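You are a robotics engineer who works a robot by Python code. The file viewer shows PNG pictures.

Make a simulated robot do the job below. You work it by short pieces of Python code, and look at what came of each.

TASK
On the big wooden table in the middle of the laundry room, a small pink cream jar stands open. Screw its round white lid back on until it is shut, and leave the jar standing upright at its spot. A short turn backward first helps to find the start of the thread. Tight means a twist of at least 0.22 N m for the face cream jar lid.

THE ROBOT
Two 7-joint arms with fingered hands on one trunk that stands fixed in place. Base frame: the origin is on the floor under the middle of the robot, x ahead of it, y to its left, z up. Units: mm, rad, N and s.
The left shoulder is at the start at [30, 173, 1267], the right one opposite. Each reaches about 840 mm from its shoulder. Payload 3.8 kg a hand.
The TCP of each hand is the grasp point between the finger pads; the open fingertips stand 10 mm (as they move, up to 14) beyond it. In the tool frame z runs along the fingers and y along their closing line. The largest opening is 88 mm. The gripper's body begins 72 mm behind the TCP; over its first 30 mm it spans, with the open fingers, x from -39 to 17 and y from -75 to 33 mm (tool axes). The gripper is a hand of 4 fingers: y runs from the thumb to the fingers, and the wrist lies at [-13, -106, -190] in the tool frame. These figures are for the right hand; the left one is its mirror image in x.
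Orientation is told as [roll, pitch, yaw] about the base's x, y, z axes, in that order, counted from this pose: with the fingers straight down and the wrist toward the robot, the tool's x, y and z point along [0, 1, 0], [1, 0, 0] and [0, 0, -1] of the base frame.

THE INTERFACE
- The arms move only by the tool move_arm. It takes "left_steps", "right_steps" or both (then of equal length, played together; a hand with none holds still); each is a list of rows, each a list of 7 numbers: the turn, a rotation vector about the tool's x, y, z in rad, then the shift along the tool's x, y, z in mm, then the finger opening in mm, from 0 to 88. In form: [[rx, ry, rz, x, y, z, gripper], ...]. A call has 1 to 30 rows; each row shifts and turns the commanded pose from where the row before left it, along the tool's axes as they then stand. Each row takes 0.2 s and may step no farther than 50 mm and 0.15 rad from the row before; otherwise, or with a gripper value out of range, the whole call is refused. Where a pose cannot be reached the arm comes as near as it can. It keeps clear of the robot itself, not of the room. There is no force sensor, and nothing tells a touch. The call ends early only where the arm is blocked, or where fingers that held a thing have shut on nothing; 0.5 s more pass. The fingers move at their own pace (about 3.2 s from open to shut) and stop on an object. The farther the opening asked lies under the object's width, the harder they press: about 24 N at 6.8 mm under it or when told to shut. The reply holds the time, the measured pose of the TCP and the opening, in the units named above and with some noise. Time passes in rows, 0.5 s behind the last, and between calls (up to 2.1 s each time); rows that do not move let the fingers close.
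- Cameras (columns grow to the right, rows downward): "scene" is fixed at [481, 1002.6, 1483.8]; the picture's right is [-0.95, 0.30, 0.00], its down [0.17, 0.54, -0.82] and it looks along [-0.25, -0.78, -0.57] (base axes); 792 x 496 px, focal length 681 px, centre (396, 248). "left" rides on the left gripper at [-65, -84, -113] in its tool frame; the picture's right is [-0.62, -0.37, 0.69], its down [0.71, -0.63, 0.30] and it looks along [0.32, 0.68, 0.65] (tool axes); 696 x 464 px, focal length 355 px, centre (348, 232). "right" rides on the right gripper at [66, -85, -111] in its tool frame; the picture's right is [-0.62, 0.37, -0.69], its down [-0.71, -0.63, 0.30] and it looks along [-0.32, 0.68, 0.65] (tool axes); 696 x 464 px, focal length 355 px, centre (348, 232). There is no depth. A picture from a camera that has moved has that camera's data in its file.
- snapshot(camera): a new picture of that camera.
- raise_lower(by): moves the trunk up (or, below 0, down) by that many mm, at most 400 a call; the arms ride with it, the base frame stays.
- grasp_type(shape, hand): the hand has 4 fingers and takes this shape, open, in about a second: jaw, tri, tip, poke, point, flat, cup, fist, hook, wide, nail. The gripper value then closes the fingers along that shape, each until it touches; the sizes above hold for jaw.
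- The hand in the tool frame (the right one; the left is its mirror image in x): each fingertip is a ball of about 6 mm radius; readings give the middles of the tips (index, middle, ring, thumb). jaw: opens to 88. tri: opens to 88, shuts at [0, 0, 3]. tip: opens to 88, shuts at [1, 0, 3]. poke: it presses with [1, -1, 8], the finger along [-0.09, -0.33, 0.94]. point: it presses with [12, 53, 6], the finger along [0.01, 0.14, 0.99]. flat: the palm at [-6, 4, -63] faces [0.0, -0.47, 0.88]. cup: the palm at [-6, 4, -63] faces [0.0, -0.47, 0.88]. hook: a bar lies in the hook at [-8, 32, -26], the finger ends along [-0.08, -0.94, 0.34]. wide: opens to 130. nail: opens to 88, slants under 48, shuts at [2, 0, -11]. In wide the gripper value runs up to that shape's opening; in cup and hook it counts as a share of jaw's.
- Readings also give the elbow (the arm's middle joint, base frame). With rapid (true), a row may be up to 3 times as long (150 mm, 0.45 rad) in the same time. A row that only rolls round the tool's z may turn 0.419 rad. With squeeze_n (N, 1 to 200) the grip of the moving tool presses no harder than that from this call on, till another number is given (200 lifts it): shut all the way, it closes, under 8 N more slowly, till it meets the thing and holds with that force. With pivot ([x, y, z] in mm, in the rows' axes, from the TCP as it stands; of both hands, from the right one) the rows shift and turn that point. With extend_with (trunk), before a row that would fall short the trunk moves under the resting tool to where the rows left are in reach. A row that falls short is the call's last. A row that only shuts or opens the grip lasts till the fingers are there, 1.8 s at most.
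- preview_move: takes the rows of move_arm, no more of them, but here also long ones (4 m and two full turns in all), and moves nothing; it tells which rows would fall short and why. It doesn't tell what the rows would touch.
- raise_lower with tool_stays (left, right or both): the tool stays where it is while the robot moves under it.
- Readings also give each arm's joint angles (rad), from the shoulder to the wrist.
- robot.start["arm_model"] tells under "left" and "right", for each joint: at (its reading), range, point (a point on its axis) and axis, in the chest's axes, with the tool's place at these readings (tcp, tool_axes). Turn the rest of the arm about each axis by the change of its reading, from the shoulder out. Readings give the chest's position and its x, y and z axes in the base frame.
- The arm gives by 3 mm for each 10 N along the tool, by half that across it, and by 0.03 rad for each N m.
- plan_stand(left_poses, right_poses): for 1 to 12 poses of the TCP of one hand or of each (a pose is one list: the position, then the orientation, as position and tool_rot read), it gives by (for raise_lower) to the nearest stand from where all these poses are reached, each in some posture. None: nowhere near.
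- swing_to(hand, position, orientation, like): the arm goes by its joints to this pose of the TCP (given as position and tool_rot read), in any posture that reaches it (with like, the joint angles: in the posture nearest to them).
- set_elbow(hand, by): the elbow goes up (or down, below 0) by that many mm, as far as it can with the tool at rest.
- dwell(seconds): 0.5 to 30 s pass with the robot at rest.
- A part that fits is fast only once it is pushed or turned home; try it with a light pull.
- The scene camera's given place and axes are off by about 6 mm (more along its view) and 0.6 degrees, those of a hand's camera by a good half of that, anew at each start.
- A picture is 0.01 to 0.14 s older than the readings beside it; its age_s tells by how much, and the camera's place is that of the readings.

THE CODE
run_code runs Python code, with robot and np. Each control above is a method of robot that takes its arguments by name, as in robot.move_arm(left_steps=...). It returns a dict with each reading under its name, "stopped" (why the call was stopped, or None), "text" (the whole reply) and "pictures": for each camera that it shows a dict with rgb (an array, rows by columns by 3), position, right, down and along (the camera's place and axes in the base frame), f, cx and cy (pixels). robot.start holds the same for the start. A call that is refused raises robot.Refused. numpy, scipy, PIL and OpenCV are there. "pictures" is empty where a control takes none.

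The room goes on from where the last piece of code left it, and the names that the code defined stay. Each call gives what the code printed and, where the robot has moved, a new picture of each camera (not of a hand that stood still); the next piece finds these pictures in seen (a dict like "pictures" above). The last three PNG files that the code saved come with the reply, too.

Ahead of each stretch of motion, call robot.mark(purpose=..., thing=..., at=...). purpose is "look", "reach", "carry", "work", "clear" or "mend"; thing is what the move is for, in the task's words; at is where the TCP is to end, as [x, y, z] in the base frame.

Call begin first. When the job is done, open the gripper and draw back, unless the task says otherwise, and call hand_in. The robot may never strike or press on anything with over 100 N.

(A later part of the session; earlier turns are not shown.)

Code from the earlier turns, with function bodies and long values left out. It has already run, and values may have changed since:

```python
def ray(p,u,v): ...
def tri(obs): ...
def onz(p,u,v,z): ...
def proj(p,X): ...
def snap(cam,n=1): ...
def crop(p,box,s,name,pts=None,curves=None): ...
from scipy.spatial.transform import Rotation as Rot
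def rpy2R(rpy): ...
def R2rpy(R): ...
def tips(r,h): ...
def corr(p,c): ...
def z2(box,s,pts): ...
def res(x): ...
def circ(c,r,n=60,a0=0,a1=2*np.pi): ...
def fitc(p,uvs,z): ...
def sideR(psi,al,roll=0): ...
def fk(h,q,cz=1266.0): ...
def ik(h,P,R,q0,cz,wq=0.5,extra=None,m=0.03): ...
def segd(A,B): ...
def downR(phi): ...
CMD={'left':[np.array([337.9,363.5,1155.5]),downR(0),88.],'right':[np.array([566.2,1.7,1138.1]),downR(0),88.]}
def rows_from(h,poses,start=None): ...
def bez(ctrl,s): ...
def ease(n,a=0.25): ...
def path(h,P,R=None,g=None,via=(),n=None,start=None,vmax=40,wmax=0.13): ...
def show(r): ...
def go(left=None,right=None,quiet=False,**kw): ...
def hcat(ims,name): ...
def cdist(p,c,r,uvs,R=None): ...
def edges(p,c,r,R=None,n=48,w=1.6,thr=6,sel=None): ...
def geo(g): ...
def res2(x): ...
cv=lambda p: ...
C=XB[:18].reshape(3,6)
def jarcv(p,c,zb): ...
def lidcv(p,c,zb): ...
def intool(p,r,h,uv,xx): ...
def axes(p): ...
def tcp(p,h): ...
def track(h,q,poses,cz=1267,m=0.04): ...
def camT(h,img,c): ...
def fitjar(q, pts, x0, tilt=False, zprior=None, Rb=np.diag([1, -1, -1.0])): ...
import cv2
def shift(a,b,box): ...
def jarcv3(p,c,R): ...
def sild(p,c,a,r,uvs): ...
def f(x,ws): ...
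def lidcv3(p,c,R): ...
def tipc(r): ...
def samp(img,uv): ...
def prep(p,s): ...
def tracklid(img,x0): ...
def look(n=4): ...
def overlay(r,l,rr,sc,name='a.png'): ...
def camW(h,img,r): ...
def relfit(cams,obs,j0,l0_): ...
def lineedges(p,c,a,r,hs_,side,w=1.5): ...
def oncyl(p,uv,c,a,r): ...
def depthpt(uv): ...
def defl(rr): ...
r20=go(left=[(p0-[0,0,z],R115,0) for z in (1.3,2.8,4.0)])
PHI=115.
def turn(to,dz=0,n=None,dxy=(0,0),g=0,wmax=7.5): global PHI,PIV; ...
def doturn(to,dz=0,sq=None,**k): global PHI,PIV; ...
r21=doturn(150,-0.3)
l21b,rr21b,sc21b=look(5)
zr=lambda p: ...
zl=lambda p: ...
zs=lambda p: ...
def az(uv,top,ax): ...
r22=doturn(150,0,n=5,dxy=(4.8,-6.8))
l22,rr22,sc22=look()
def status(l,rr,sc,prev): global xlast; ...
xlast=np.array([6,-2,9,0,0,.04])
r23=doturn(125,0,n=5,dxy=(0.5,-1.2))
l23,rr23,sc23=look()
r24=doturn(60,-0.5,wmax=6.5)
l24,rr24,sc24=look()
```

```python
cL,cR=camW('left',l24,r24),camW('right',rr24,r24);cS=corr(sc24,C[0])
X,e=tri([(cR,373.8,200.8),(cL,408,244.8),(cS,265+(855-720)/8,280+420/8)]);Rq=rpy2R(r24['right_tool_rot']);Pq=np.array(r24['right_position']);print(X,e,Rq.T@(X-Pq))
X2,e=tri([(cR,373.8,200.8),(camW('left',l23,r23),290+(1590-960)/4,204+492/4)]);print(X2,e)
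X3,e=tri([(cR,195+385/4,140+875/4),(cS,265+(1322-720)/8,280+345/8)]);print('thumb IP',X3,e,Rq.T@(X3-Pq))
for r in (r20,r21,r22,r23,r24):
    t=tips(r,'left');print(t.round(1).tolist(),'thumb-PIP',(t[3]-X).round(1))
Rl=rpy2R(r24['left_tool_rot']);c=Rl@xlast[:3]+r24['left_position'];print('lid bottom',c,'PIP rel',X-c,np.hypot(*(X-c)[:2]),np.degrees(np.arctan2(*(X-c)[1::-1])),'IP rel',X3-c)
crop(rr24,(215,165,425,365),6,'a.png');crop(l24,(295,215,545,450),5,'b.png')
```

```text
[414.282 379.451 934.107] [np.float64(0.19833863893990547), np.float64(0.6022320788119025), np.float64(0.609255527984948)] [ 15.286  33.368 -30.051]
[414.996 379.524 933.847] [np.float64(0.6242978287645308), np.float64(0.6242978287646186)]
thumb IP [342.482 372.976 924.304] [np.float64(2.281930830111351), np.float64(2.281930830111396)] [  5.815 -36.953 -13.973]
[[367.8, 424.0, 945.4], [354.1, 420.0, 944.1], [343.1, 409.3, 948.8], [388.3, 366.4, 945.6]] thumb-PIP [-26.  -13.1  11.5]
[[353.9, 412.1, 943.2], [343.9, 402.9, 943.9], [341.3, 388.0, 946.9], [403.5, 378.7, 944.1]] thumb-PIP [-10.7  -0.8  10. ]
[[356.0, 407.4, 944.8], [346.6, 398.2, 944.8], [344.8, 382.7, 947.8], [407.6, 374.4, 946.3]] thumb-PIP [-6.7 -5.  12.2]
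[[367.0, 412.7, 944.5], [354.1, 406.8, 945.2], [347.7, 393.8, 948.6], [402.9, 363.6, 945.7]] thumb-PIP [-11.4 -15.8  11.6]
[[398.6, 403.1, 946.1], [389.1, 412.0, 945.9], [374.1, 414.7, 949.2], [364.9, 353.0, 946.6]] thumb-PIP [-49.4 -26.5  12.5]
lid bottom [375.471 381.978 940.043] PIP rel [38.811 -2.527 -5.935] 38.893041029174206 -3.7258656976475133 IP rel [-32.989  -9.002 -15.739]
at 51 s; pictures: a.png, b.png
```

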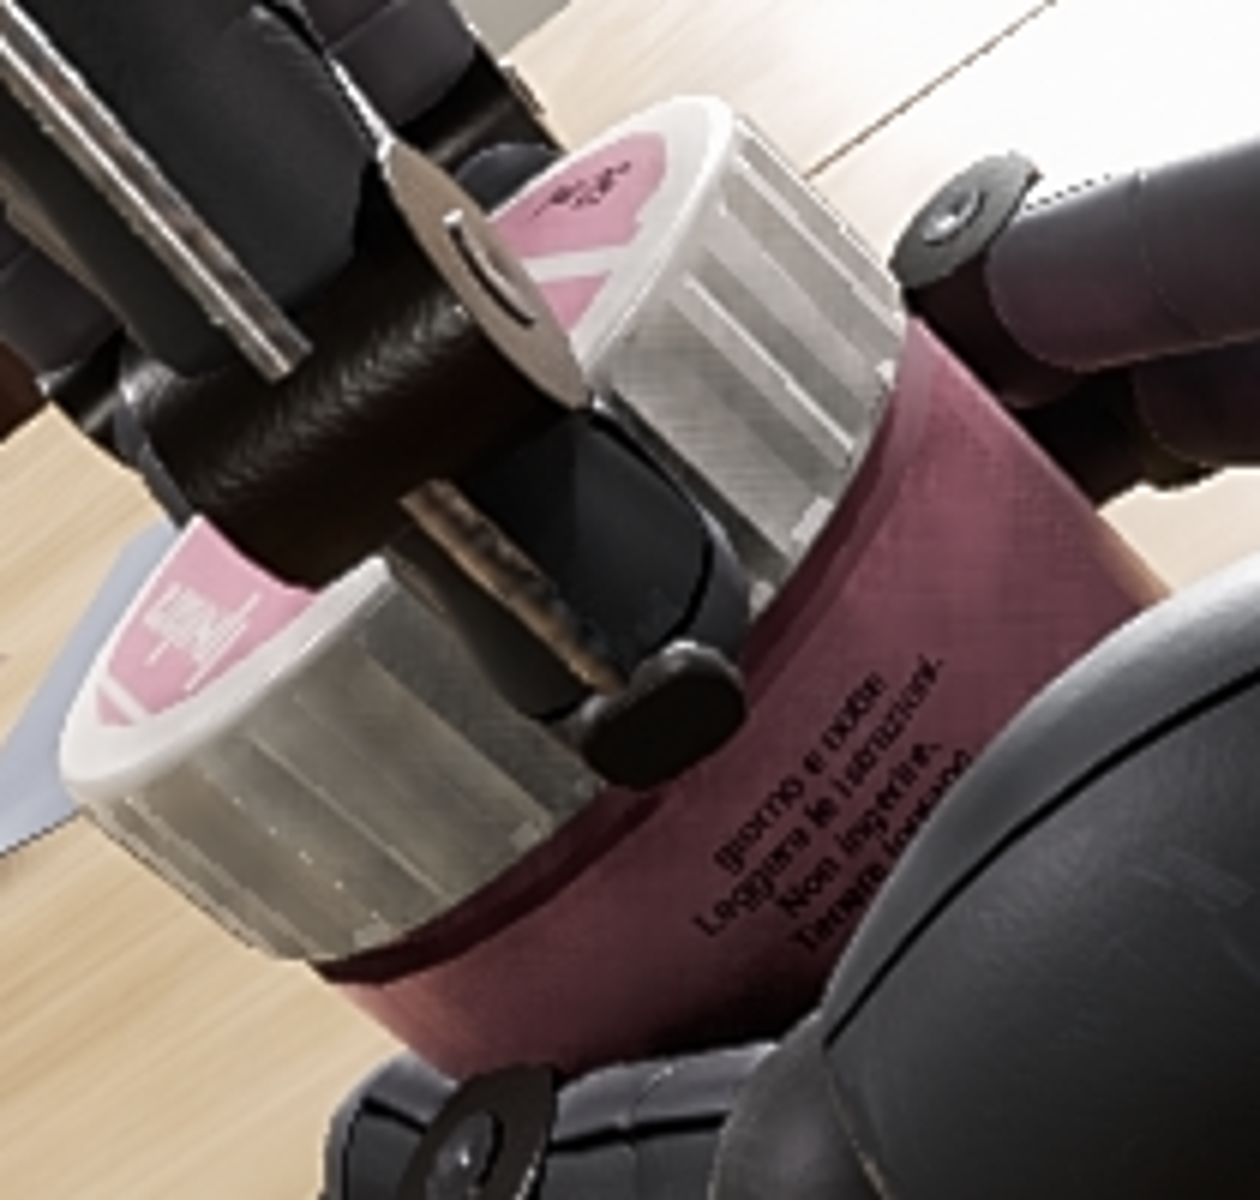

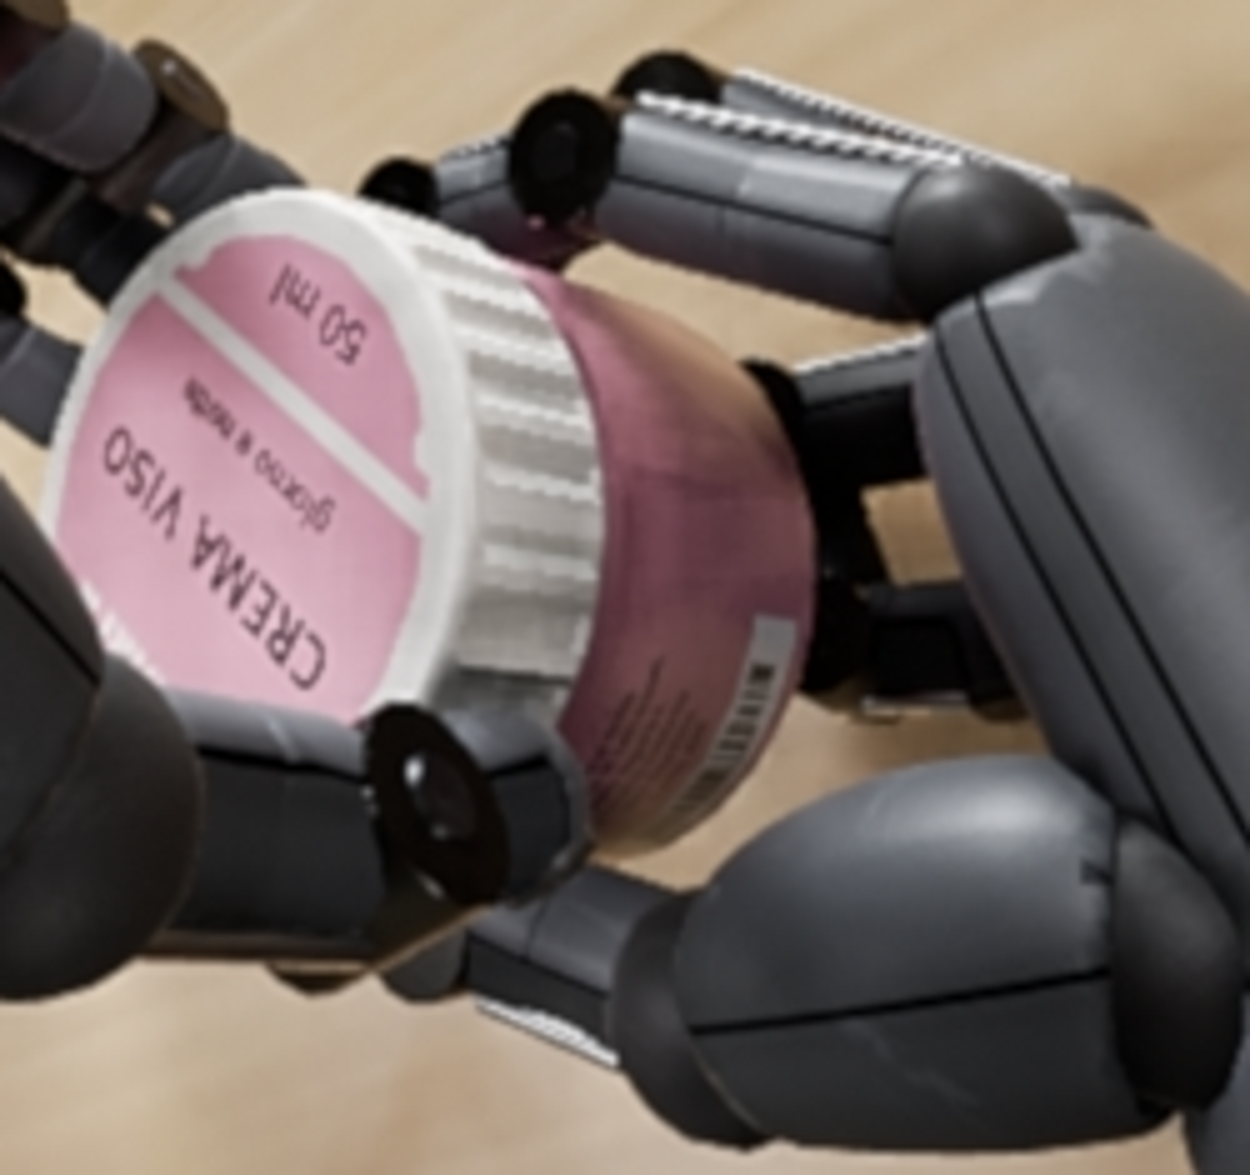

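```python
LC=np.array([5.4,-2.2,9.2]);PIV=CMD['left'][0]+CMD['left'][1]@LC;TILT=np.zeros(2)
def tiltR(t): return Rot.from_rotvec([-t[1],t[0],0]).as_matrix()
def doturn(to,dz=0,n=None,dxy=(0,0),tilt=None,g=0,wmax=7.0,sq=None):
    global PIV,PHI,TILT
    tilt=TILT if tilt is None else np.array(tilt)
    if n is None:
        n=2
        while np.diff(np.r_[0,ease(n,min(.25,2/n))]).max()*abs(to-PHI)>wmax: n+=1
    d=np.array([*dxy,dz]);L=[]
    for s in ease(n,min(.25,2/n)):
        R=tiltR(TILT+(tilt-TILT)*min(1,2*s))@downR(PHI+(to-PHI)*s);L.append((PIV+d*s-R@LC,R,g))
    r=go(left=L,**({'squeeze_n':sq} if sq else {}));PIV,PHI,TILT=PIV+d,to,tilt;return r
def axisW(r): return rpy2R(r['left_tool_rot'])@Rot.from_rotvec(xlast[3:]).as_matrix()@[0,0,-1]
r25=doturn(-40,-0.9,tilt=(-0.025,0.048))
l25,rr25,sc25=look();status(l25,rr25,sc25,rr24);print(axisW(r25),shift(rr24,rr25,(330,272,370,310)))
```

```text
left [373.9, 376.7, 947.8] dp [ 0.731 -0.862  1.592] drot [-7.6 -4.   0.4] open 46.8 
  tips [[-5.3, 28.4, 2.8], [7.9, 32.2, 4.0], [22.7, 27.2, 1.1], [-0.8, -31.0, 2.7]] 
  q [1.812, 1.016, 1.574, 2.002, -0.951, 0.827, -0.698] elbow [1.4, 490.1, 1173.3]
right [374.2, 397.5, 917.1] dp [0.328 1.071 0.851] drot [ 2.9  1.8 -1.2] open 36.4 
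  tips [[6.5, 22.6, 3.2], [-8.2, 20.6, 3.4], [-21.0, -3.2, -54.9], [0.7, -26.5, 1.9]] 
  q [-0.688, 1.522, 0.045, 1.473, -0.545, -1.073, 1.48] elbow [279.0, 31.2, 1159.8]
t 54.7 chest [-1.0, 0.6, 1107.1] stopped None
lid in hand [ 5.325 -0.635  9.299  0.007 -0.04   0.017] 0.31 
right hand deflection mm/mrad (array([-1.082,  0.82 ,  0.813, -0.704,  1.705, -2.78 ]), np.float64(0.2834958930145035))
[0.002 0.082 0.997] [-0.563 -1.518]
at 55 s; pictures: scene, left, a.png, c.png
```

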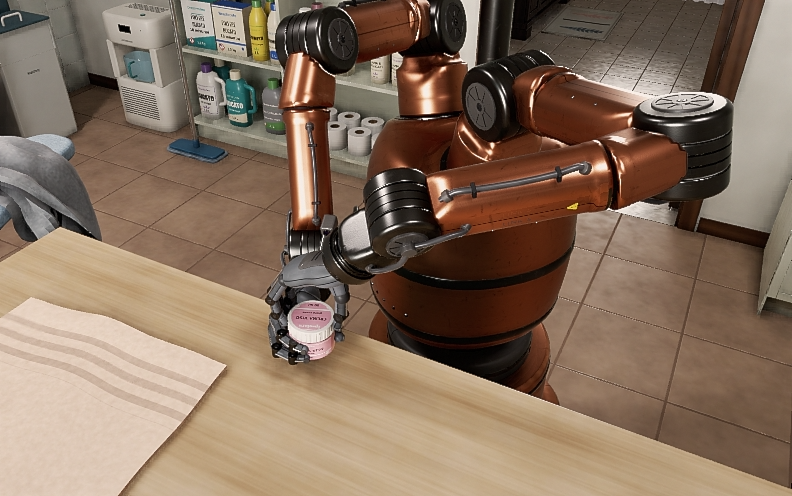

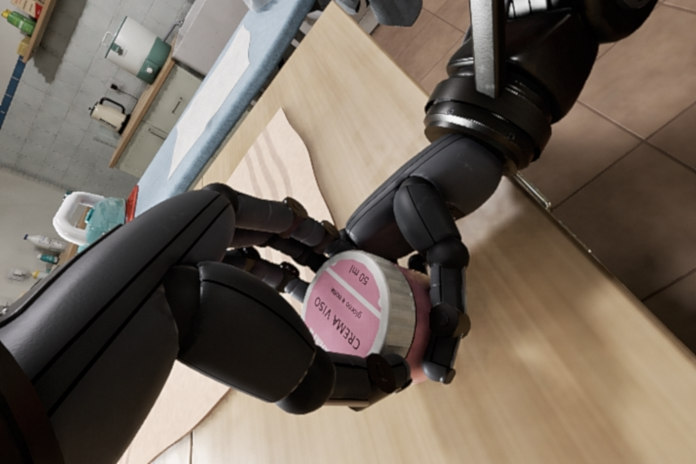

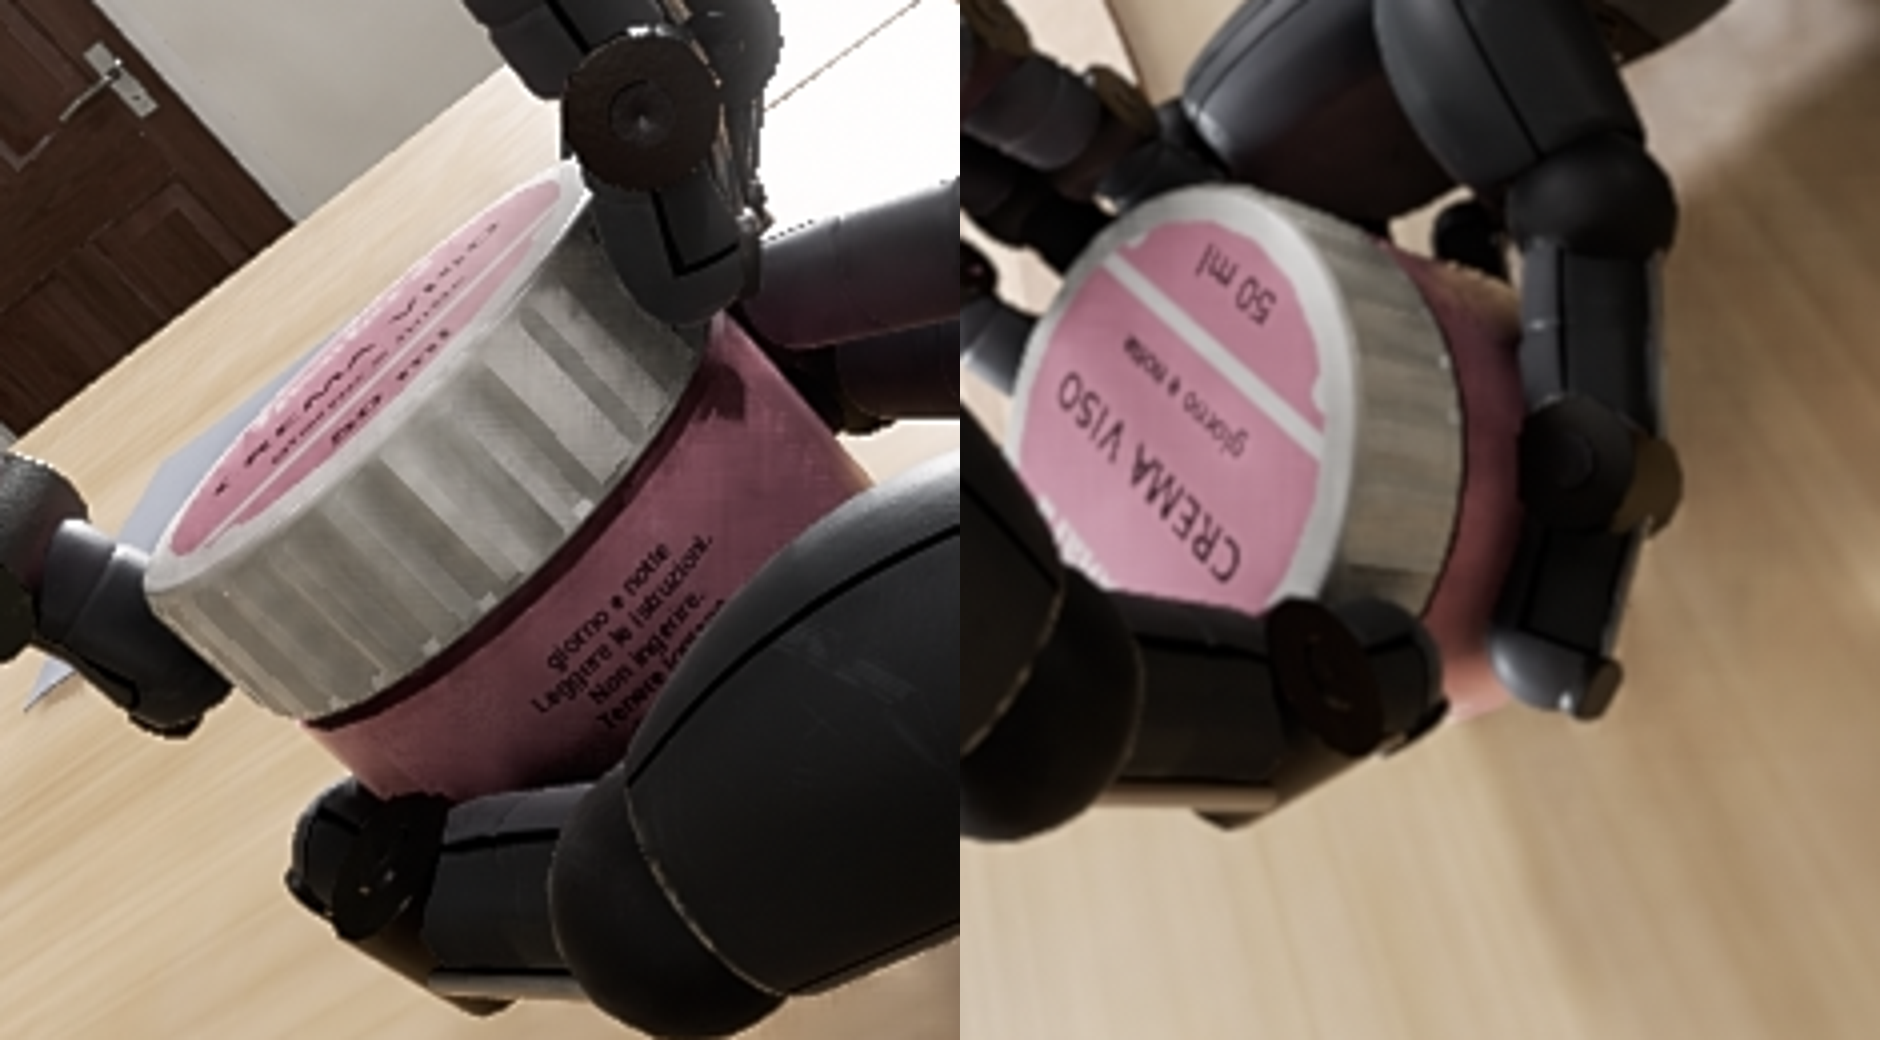

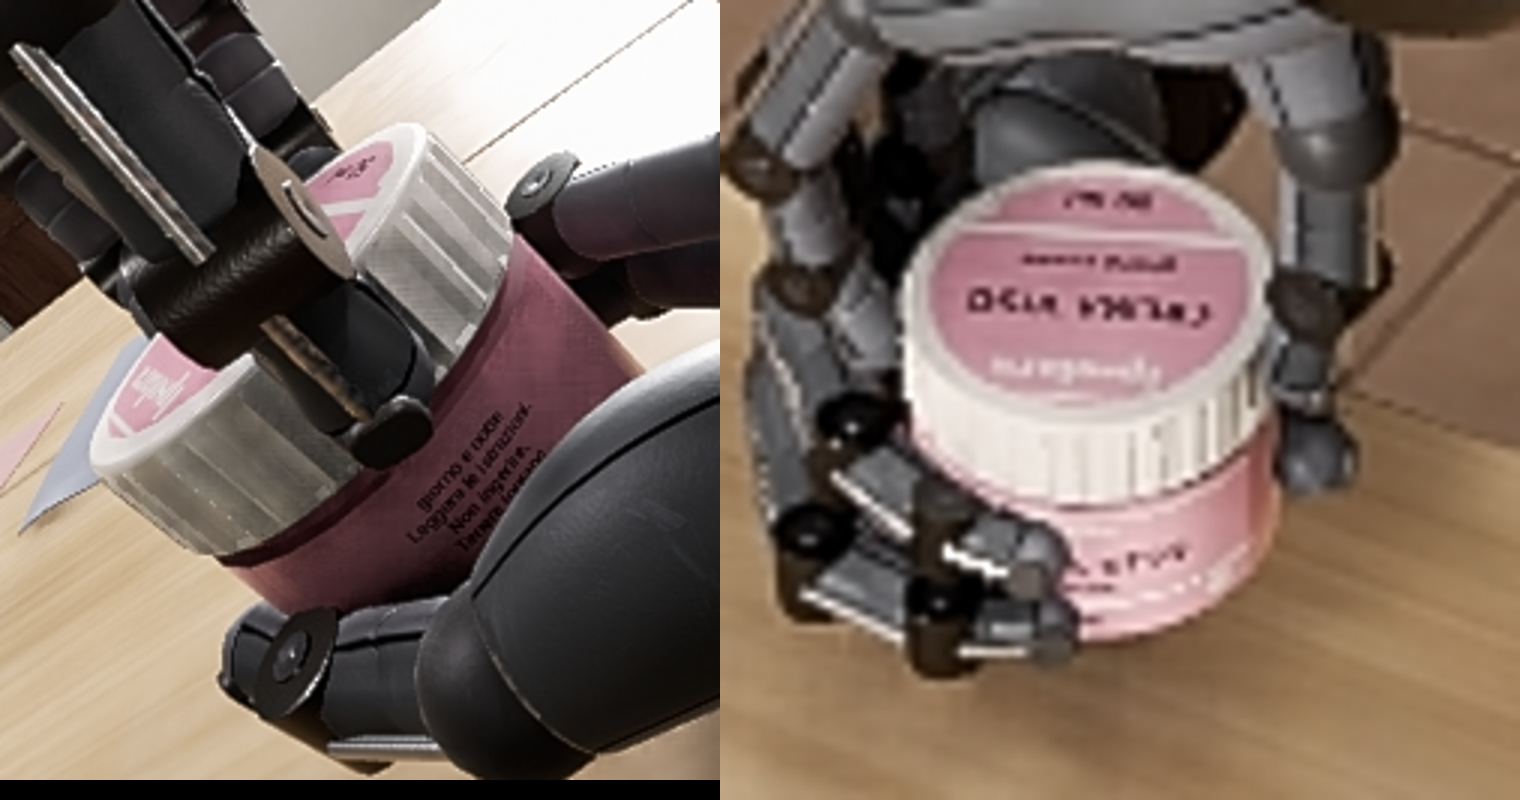

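```python
LC=np.array([5.3,-1.0,9.2]);PIV=CMD['left'][0]+CMD['left'][1]@LC
r26=doturn(-100,-0.6,dxy=(0,-0.7),tilt=(-0.015,0.055))
l26,rr26,sc26=look();status(l26,rr26,sc26,rr25);print(axisW(r26),shift(rr25,rr26,(330,272,370,310)))
```

```text
left [370.7, 381.3, 945.8] dp [ 0.188 -0.259  0.43 ] drot [-9.5 -5.1  2.3] open 47.1 
  tips [[-5.3, 28.4, 2.8], [9.9, 32.4, 3.4], [22.7, 27.2, 1.1], [-0.8, -31.0, 2.7]] 
  q [1.461, 1.208, 1.576, 1.569, -0.852, 1.625, -1.616] elbow [100.1, 488.6, 1116.1]
right [374.5, 395.9, 916.9] dp [ 0.628 -0.529  0.651] drot [ 2.9  1.8 -1.2] open 36.0 
  tips [[6.7, 21.2, 2.8], [-8.2, 20.6, 3.4], [-21.0, -3.2, -54.9], [0.5, -26.7, 1.9]] 
  q [-0.686, 1.529, 0.044, 1.47, -0.546, -1.077, 1.478] elbow [279.0, 31.2, 1159.8]
t 57.1 chest [0.2, 0.4, 1110.6] stopped None
lid in hand [ 5.838 -0.448  9.29   0.008 -0.002  0.015] 0.31 
right hand deflection mm/mrad (array([-0.744,  0.291, -0.312, -0.432,  0.831, -2.518]), np.float64(0.27025889014771565))
Traceback (most recent call last):
  File "code48", line 4, in <module>
    l26,rr26,sc26=look();status(l26,rr26,sc26,rr25);print(axisW(r26),shift(rr25,rr26,(330,272,370,310)))
                                                                     ~~~~~^^^^^^^^^^^^^^^^^^^^^^^^^^^^^
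  File "code25", line 6, in shift
    return cv2.findTransformECC(A,B,np.eye(2,3,dtype=np.float32),cv2.MOTION_TRANSLATION)[1][:,2]
           ~~~~~~~~~~~~~~~~~~~~^^^^^^^^^^^^^^^^^^^^^^^^^^^^^^^^^^^^^^^^^^^^^^^^^^^^^^^^^
cv2.error: OpenCV(4.12.0) /io/opencv/modules/video/src/ecc.cpp:589: error: (-7:Iterations do not converge) The algorithm stopped before its convergence. The correlation is going to be minimized. Images may be uncorrelated or non-overlapped in function 'findTransformECC'
at 57 s; pictures: scene, left, a.png, c.png
```

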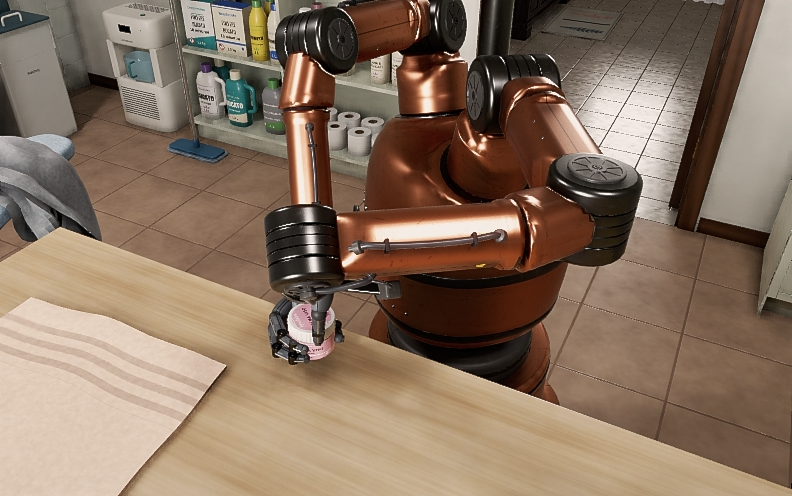

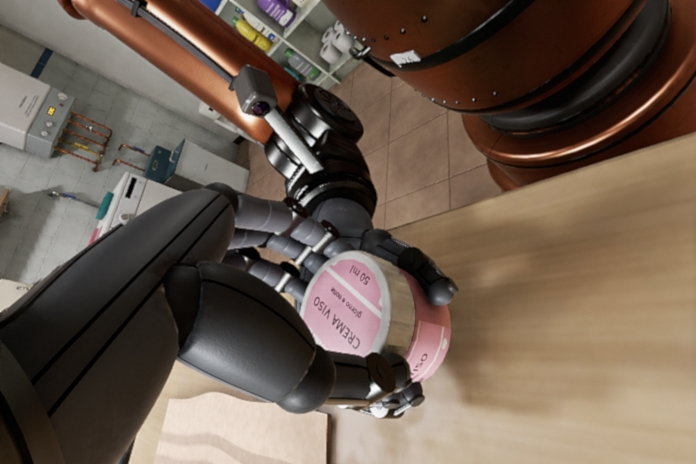

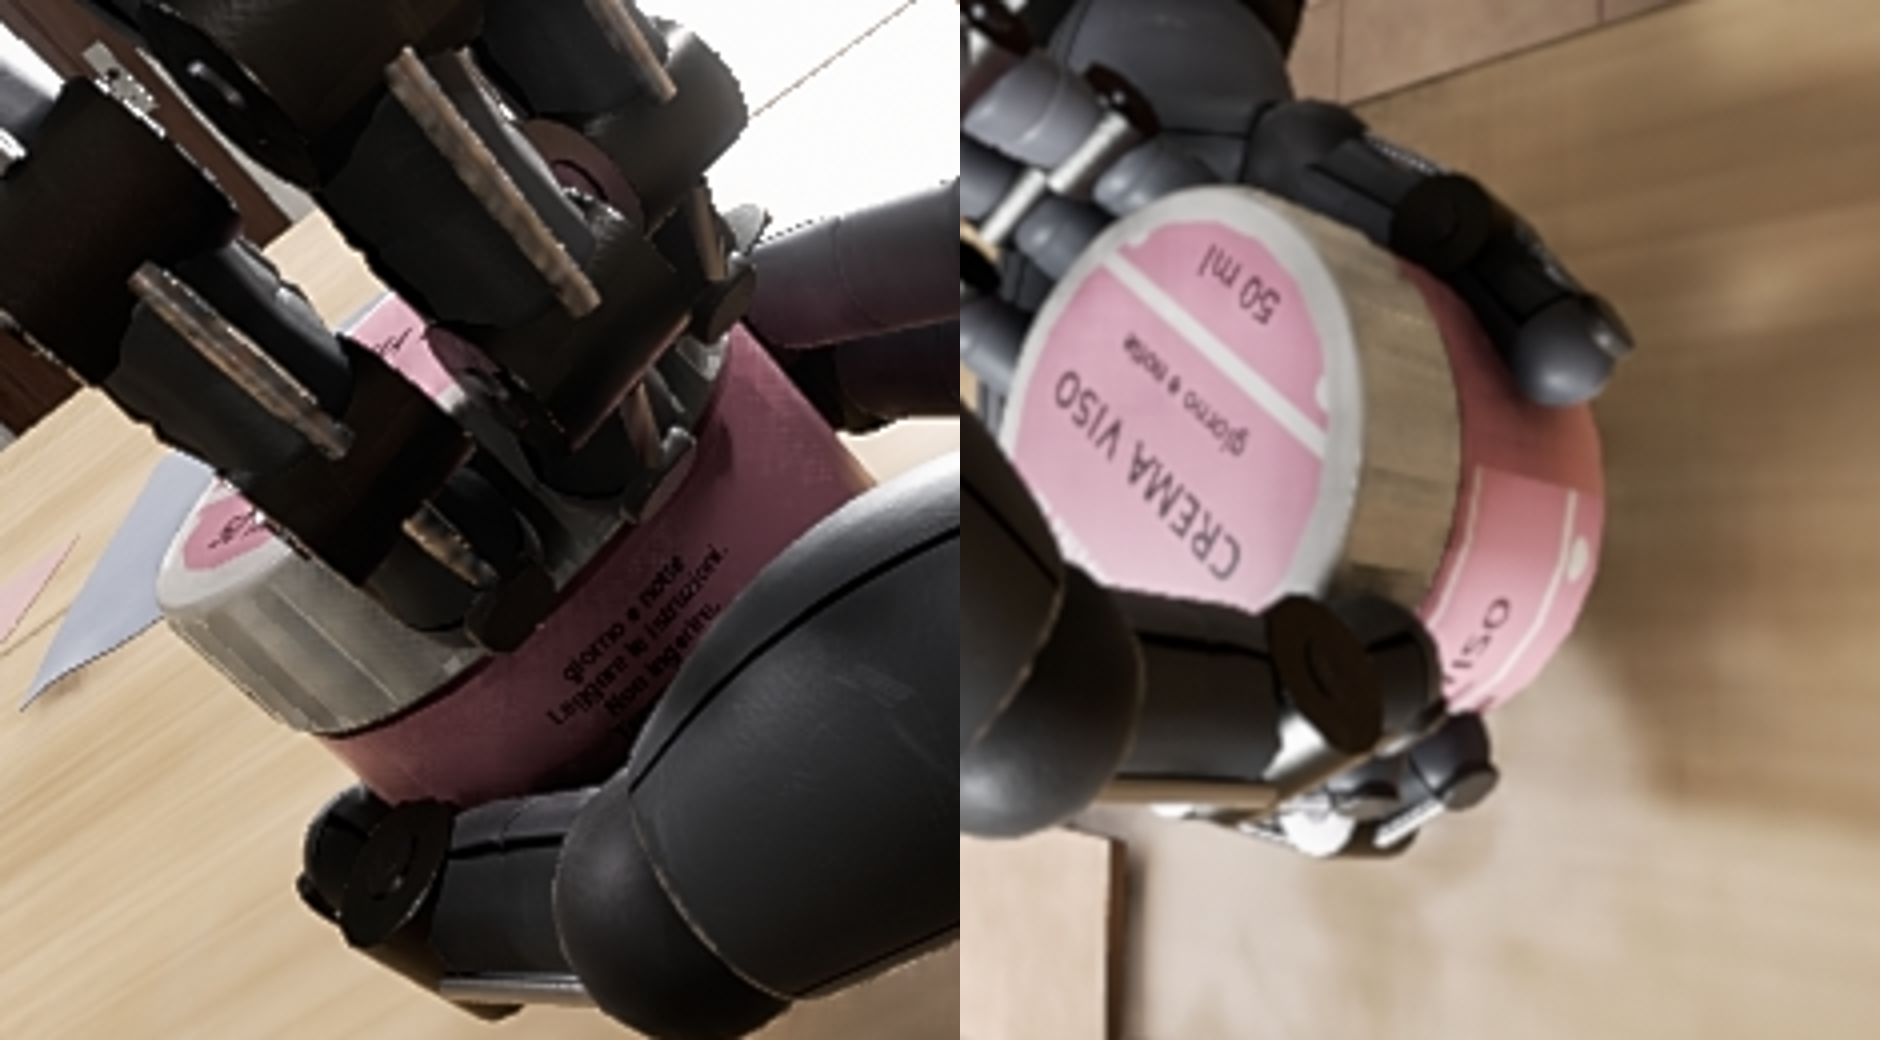

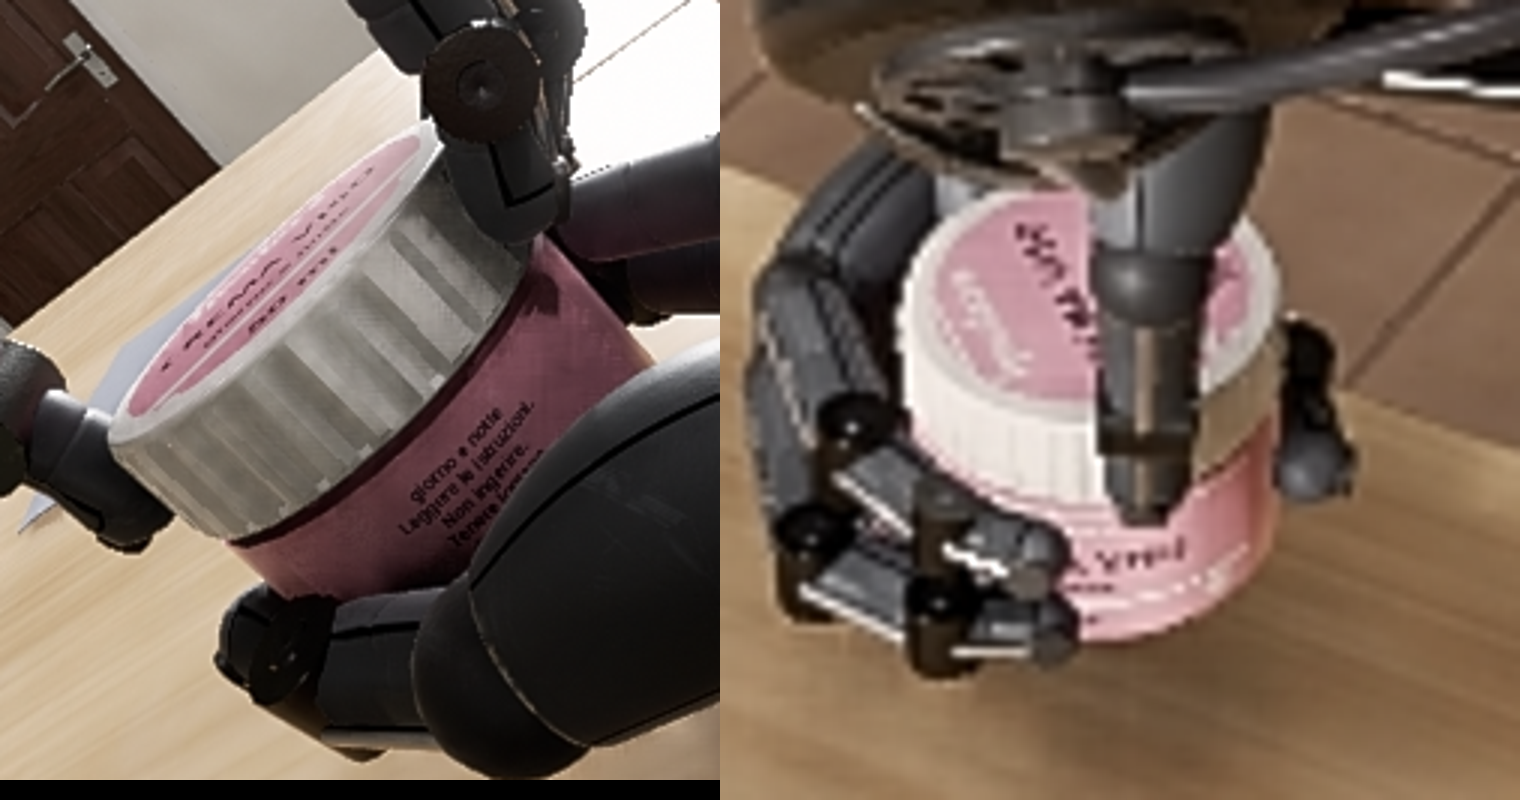

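```python
TPL=prep(rr25,.7).astype(np.float32);tb=(328,274,374,322)
yy,xx=np.mgrid[tb[1]:tb[3],tb[0]:tb[2]];tm=((xx+yy>632)&(xx+yy<660)).astype(np.float32)
def jarprint(rr):
    I=prep(rr,.7).astype(np.float32)[220:380,250:430];m=cv2.matchTemplate(I,TPL[tb[1]:tb[3],tb[0]:tb[2]],cv2.TM_CCORR_NORMED,mask=tm);_,v,_,loc=cv2.minMaxLoc(np.nan_to_num(m))
    return loc[0]+250-tb[0],loc[1]+220-tb[1],round(v,2)
print([jarprint(a) for a in (rr22,rr23,rr24,rr25,rr26)])
r27=doturn(-128,-0.25,wmax=5.5)
l27,rr27,sc27=look();status(l27,rr27,sc27,rr26);print(axisW(r27),jarprint(rr27))
```

```text
[(3, -3, 0.76), (2, 0, 0.86), (1, 2, 0.62), (0, 0, 1.0), (4, 3, 0.94)]
left [372.3, 384.6, 946.0] dp [1.186 0.505 1.011] drot [-6.3 -1.8  8. ] open 47.1 
  tips [[-4.0, 30.5, 3.1], [9.1, 30.9, 3.1], [23.3, 25.8, 1.0], [-2.8, -31.2, 3.1]] 
  q [1.288, 1.082, 1.37, 1.459, -0.792, 1.789, -2.073] elbow [142.8, 472.4, 1152.8]
right [374.2, 396.3, 915.8] dp [ 0.328 -0.129 -0.449] drot [ 1.6 -0.7 -5.2] open 35.7 
  tips [[8.2, 21.0, 3.0], [-8.2, 19.2, 3.4], [-21.0, -3.2, -54.9], [-1.5, -26.2, 2.3]] 
  q [-0.689, 1.522, 0.047, 1.477, -0.534, -1.079, 1.47] elbow [279.0, 31.2, 1159.8]
t 58.7 chest [-0.2, -0.5, 1107.0] stopped None
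lid in hand [ 5.166 -0.554  9.376 -0.001  0.037 -0.067] 0.36 
right hand deflection mm/mrad (array([ 0.301, -0.943,  0.278,  0.899, -1.882, -6.13 ]), np.float64(0.18951732544468314))
[-0.047  0.084  0.995] (-1, 4, 0.85)
at 59 s; pictures: scene, left, a.png, c.png
```

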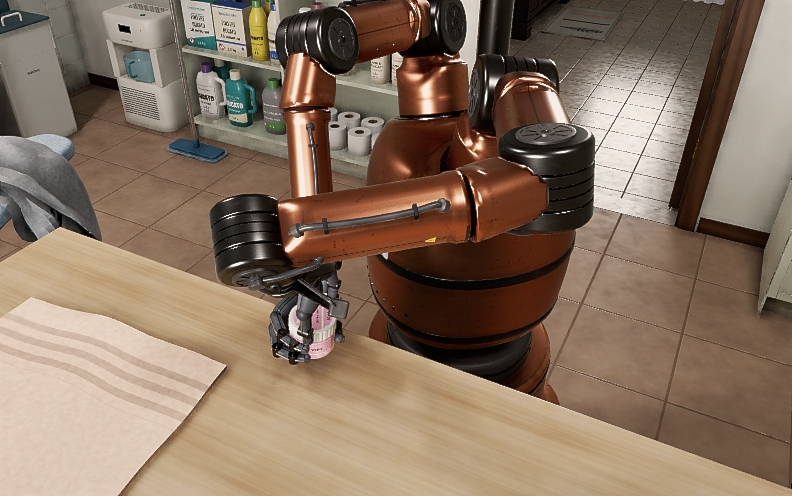

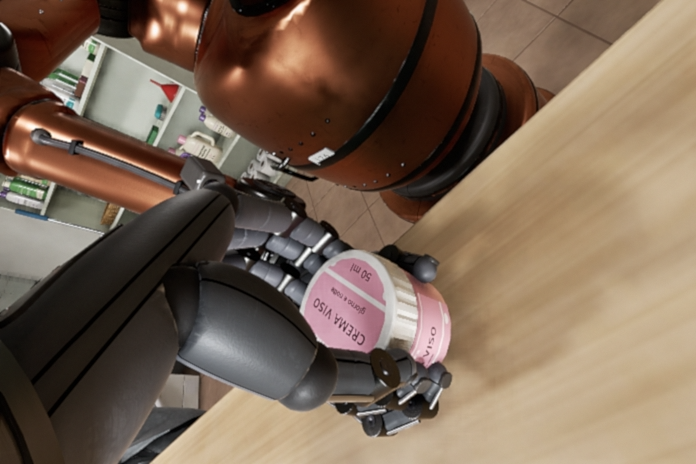

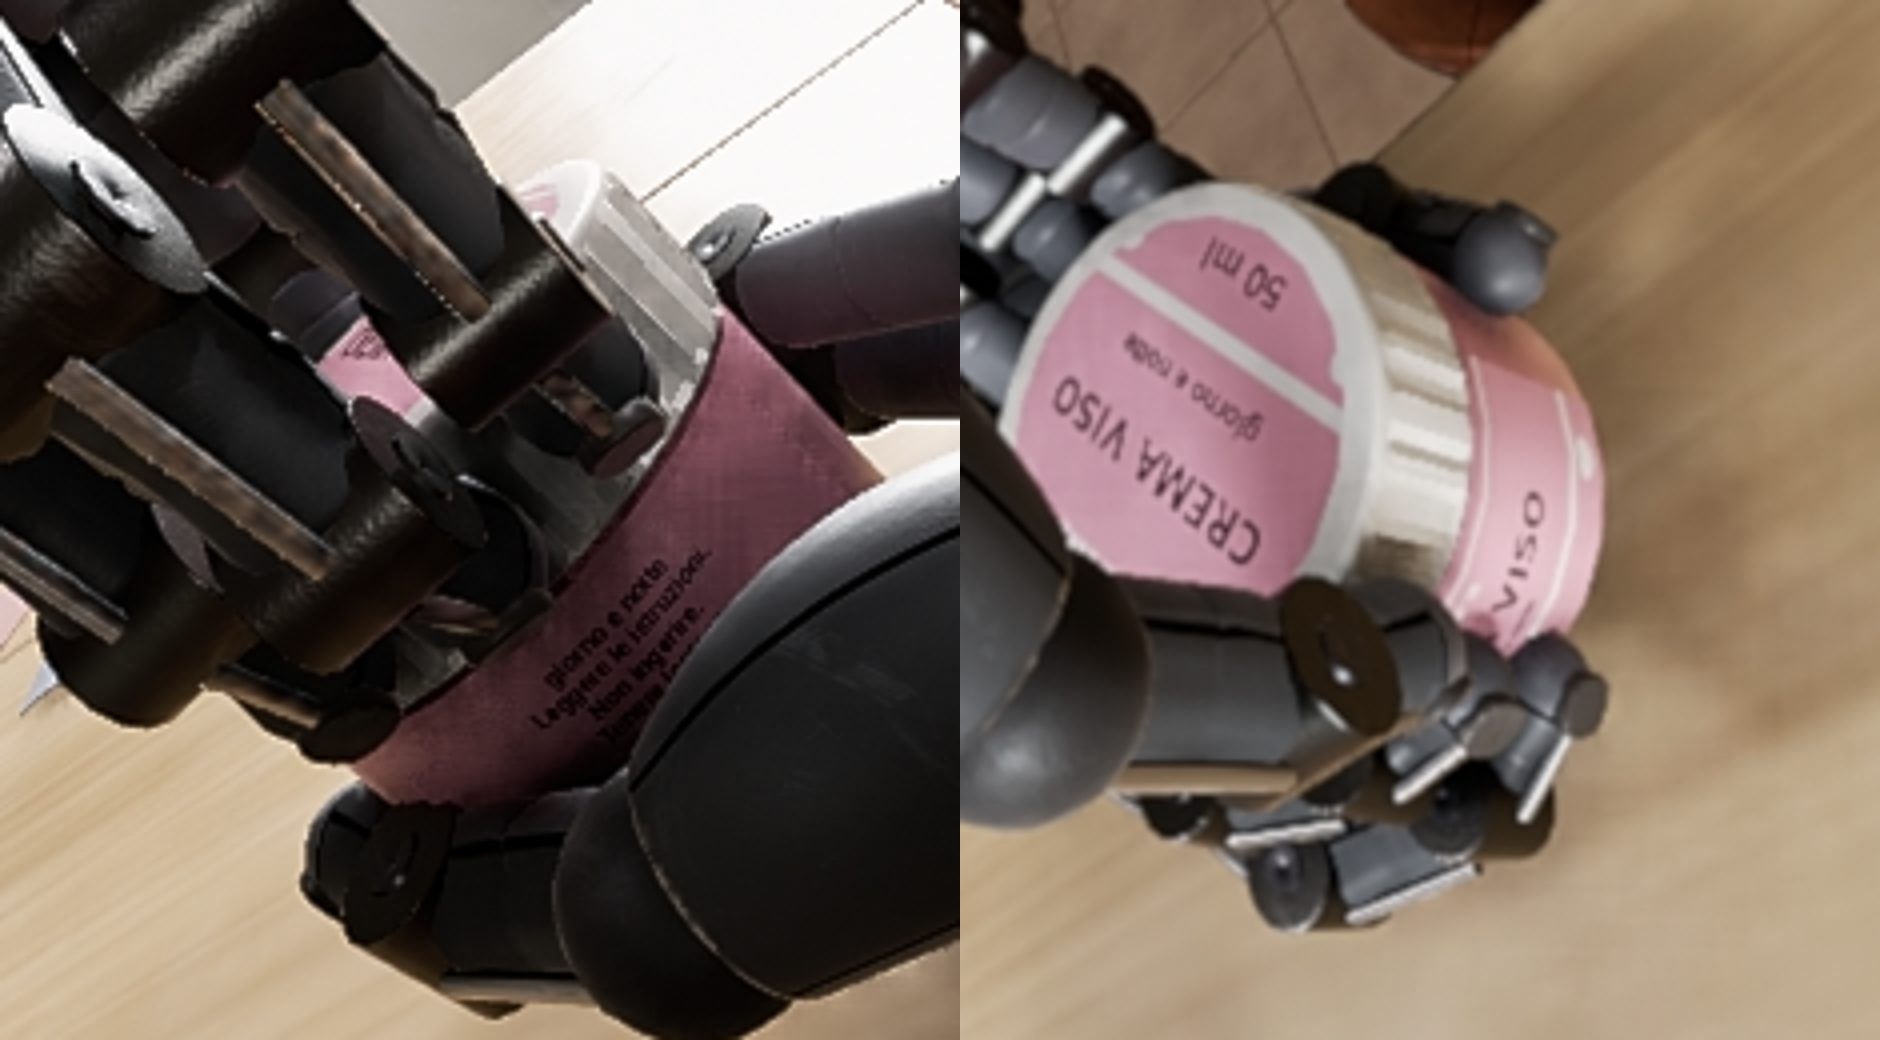

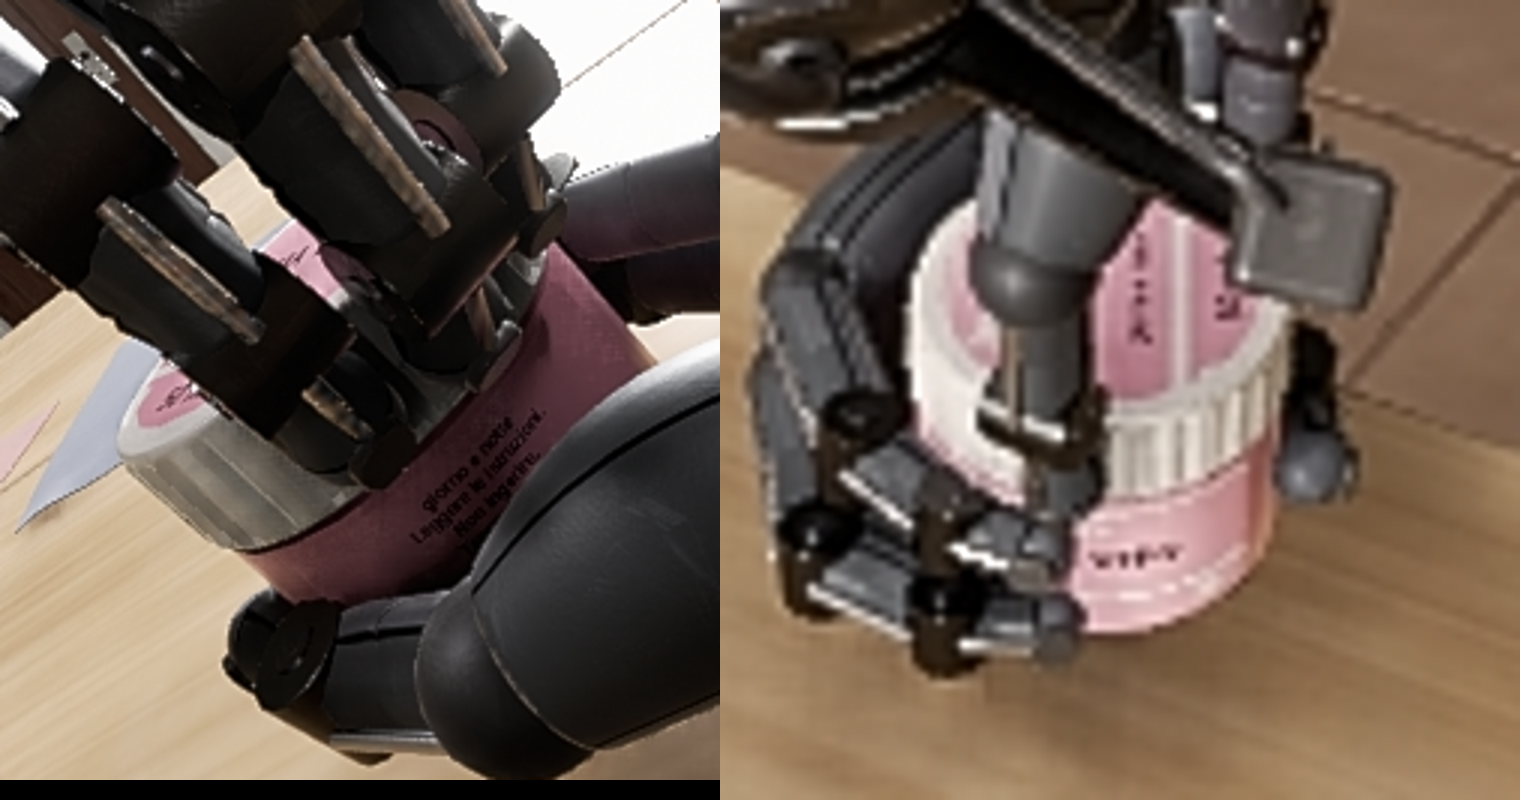

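```python
r28=doturn(-140,0,n=4)
l28,rr28,sc28=look();status(l28,rr28,sc28,rr27);print(axisW(r28),jarprint(rr28))
```

```text
left [373.4, 384.2, 946.8] dp [ 1.667 -0.836  1.853] drot [-6.9 -3.   8.3] open 46.4 
  tips [[-5.0, 29.5, 2.9], [8.8, 31.5, 3.7], [23.1, 26.9, 0.3], [0.0, -30.6, 1.8]] 
  q [1.21, 1.019, 1.255, 1.442, -0.784, 1.824, -2.286] elbow [157.8, 465.1, 1171.7]
right [372.8, 396.9, 916.2] dp [-1.072  0.471 -0.049] drot [ 1.6 -0.7 -5.2] open 32.5 
  tips [[7.3, 19.2, 2.5], [-8.1, 16.1, 2.5], [-21.0, -3.2, -54.9], [-1.3, -22.7, 2.3]] 
  q [-0.691, 1.525, 0.047, 1.473, -0.534, -1.079, 1.468] elbow [276.6, 30.4, 1157.8]
t 59.9 chest [-0.2, -0.4, 1107.3] stopped None
lid in hand [ 7.68  -0.147  8.835  0.011  0.141 -0.025] 0.34 
right hand deflection mm/mrad (array([-0.58 , -0.651, -0.167, -0.053, -2.079, -6.541]), np.float64(0.2759224088070482))
[-0.119  0.159  0.98 ] (-9, 7, 0.73)
at 60 s; pictures: scene, right, left, a.png, c.png
```

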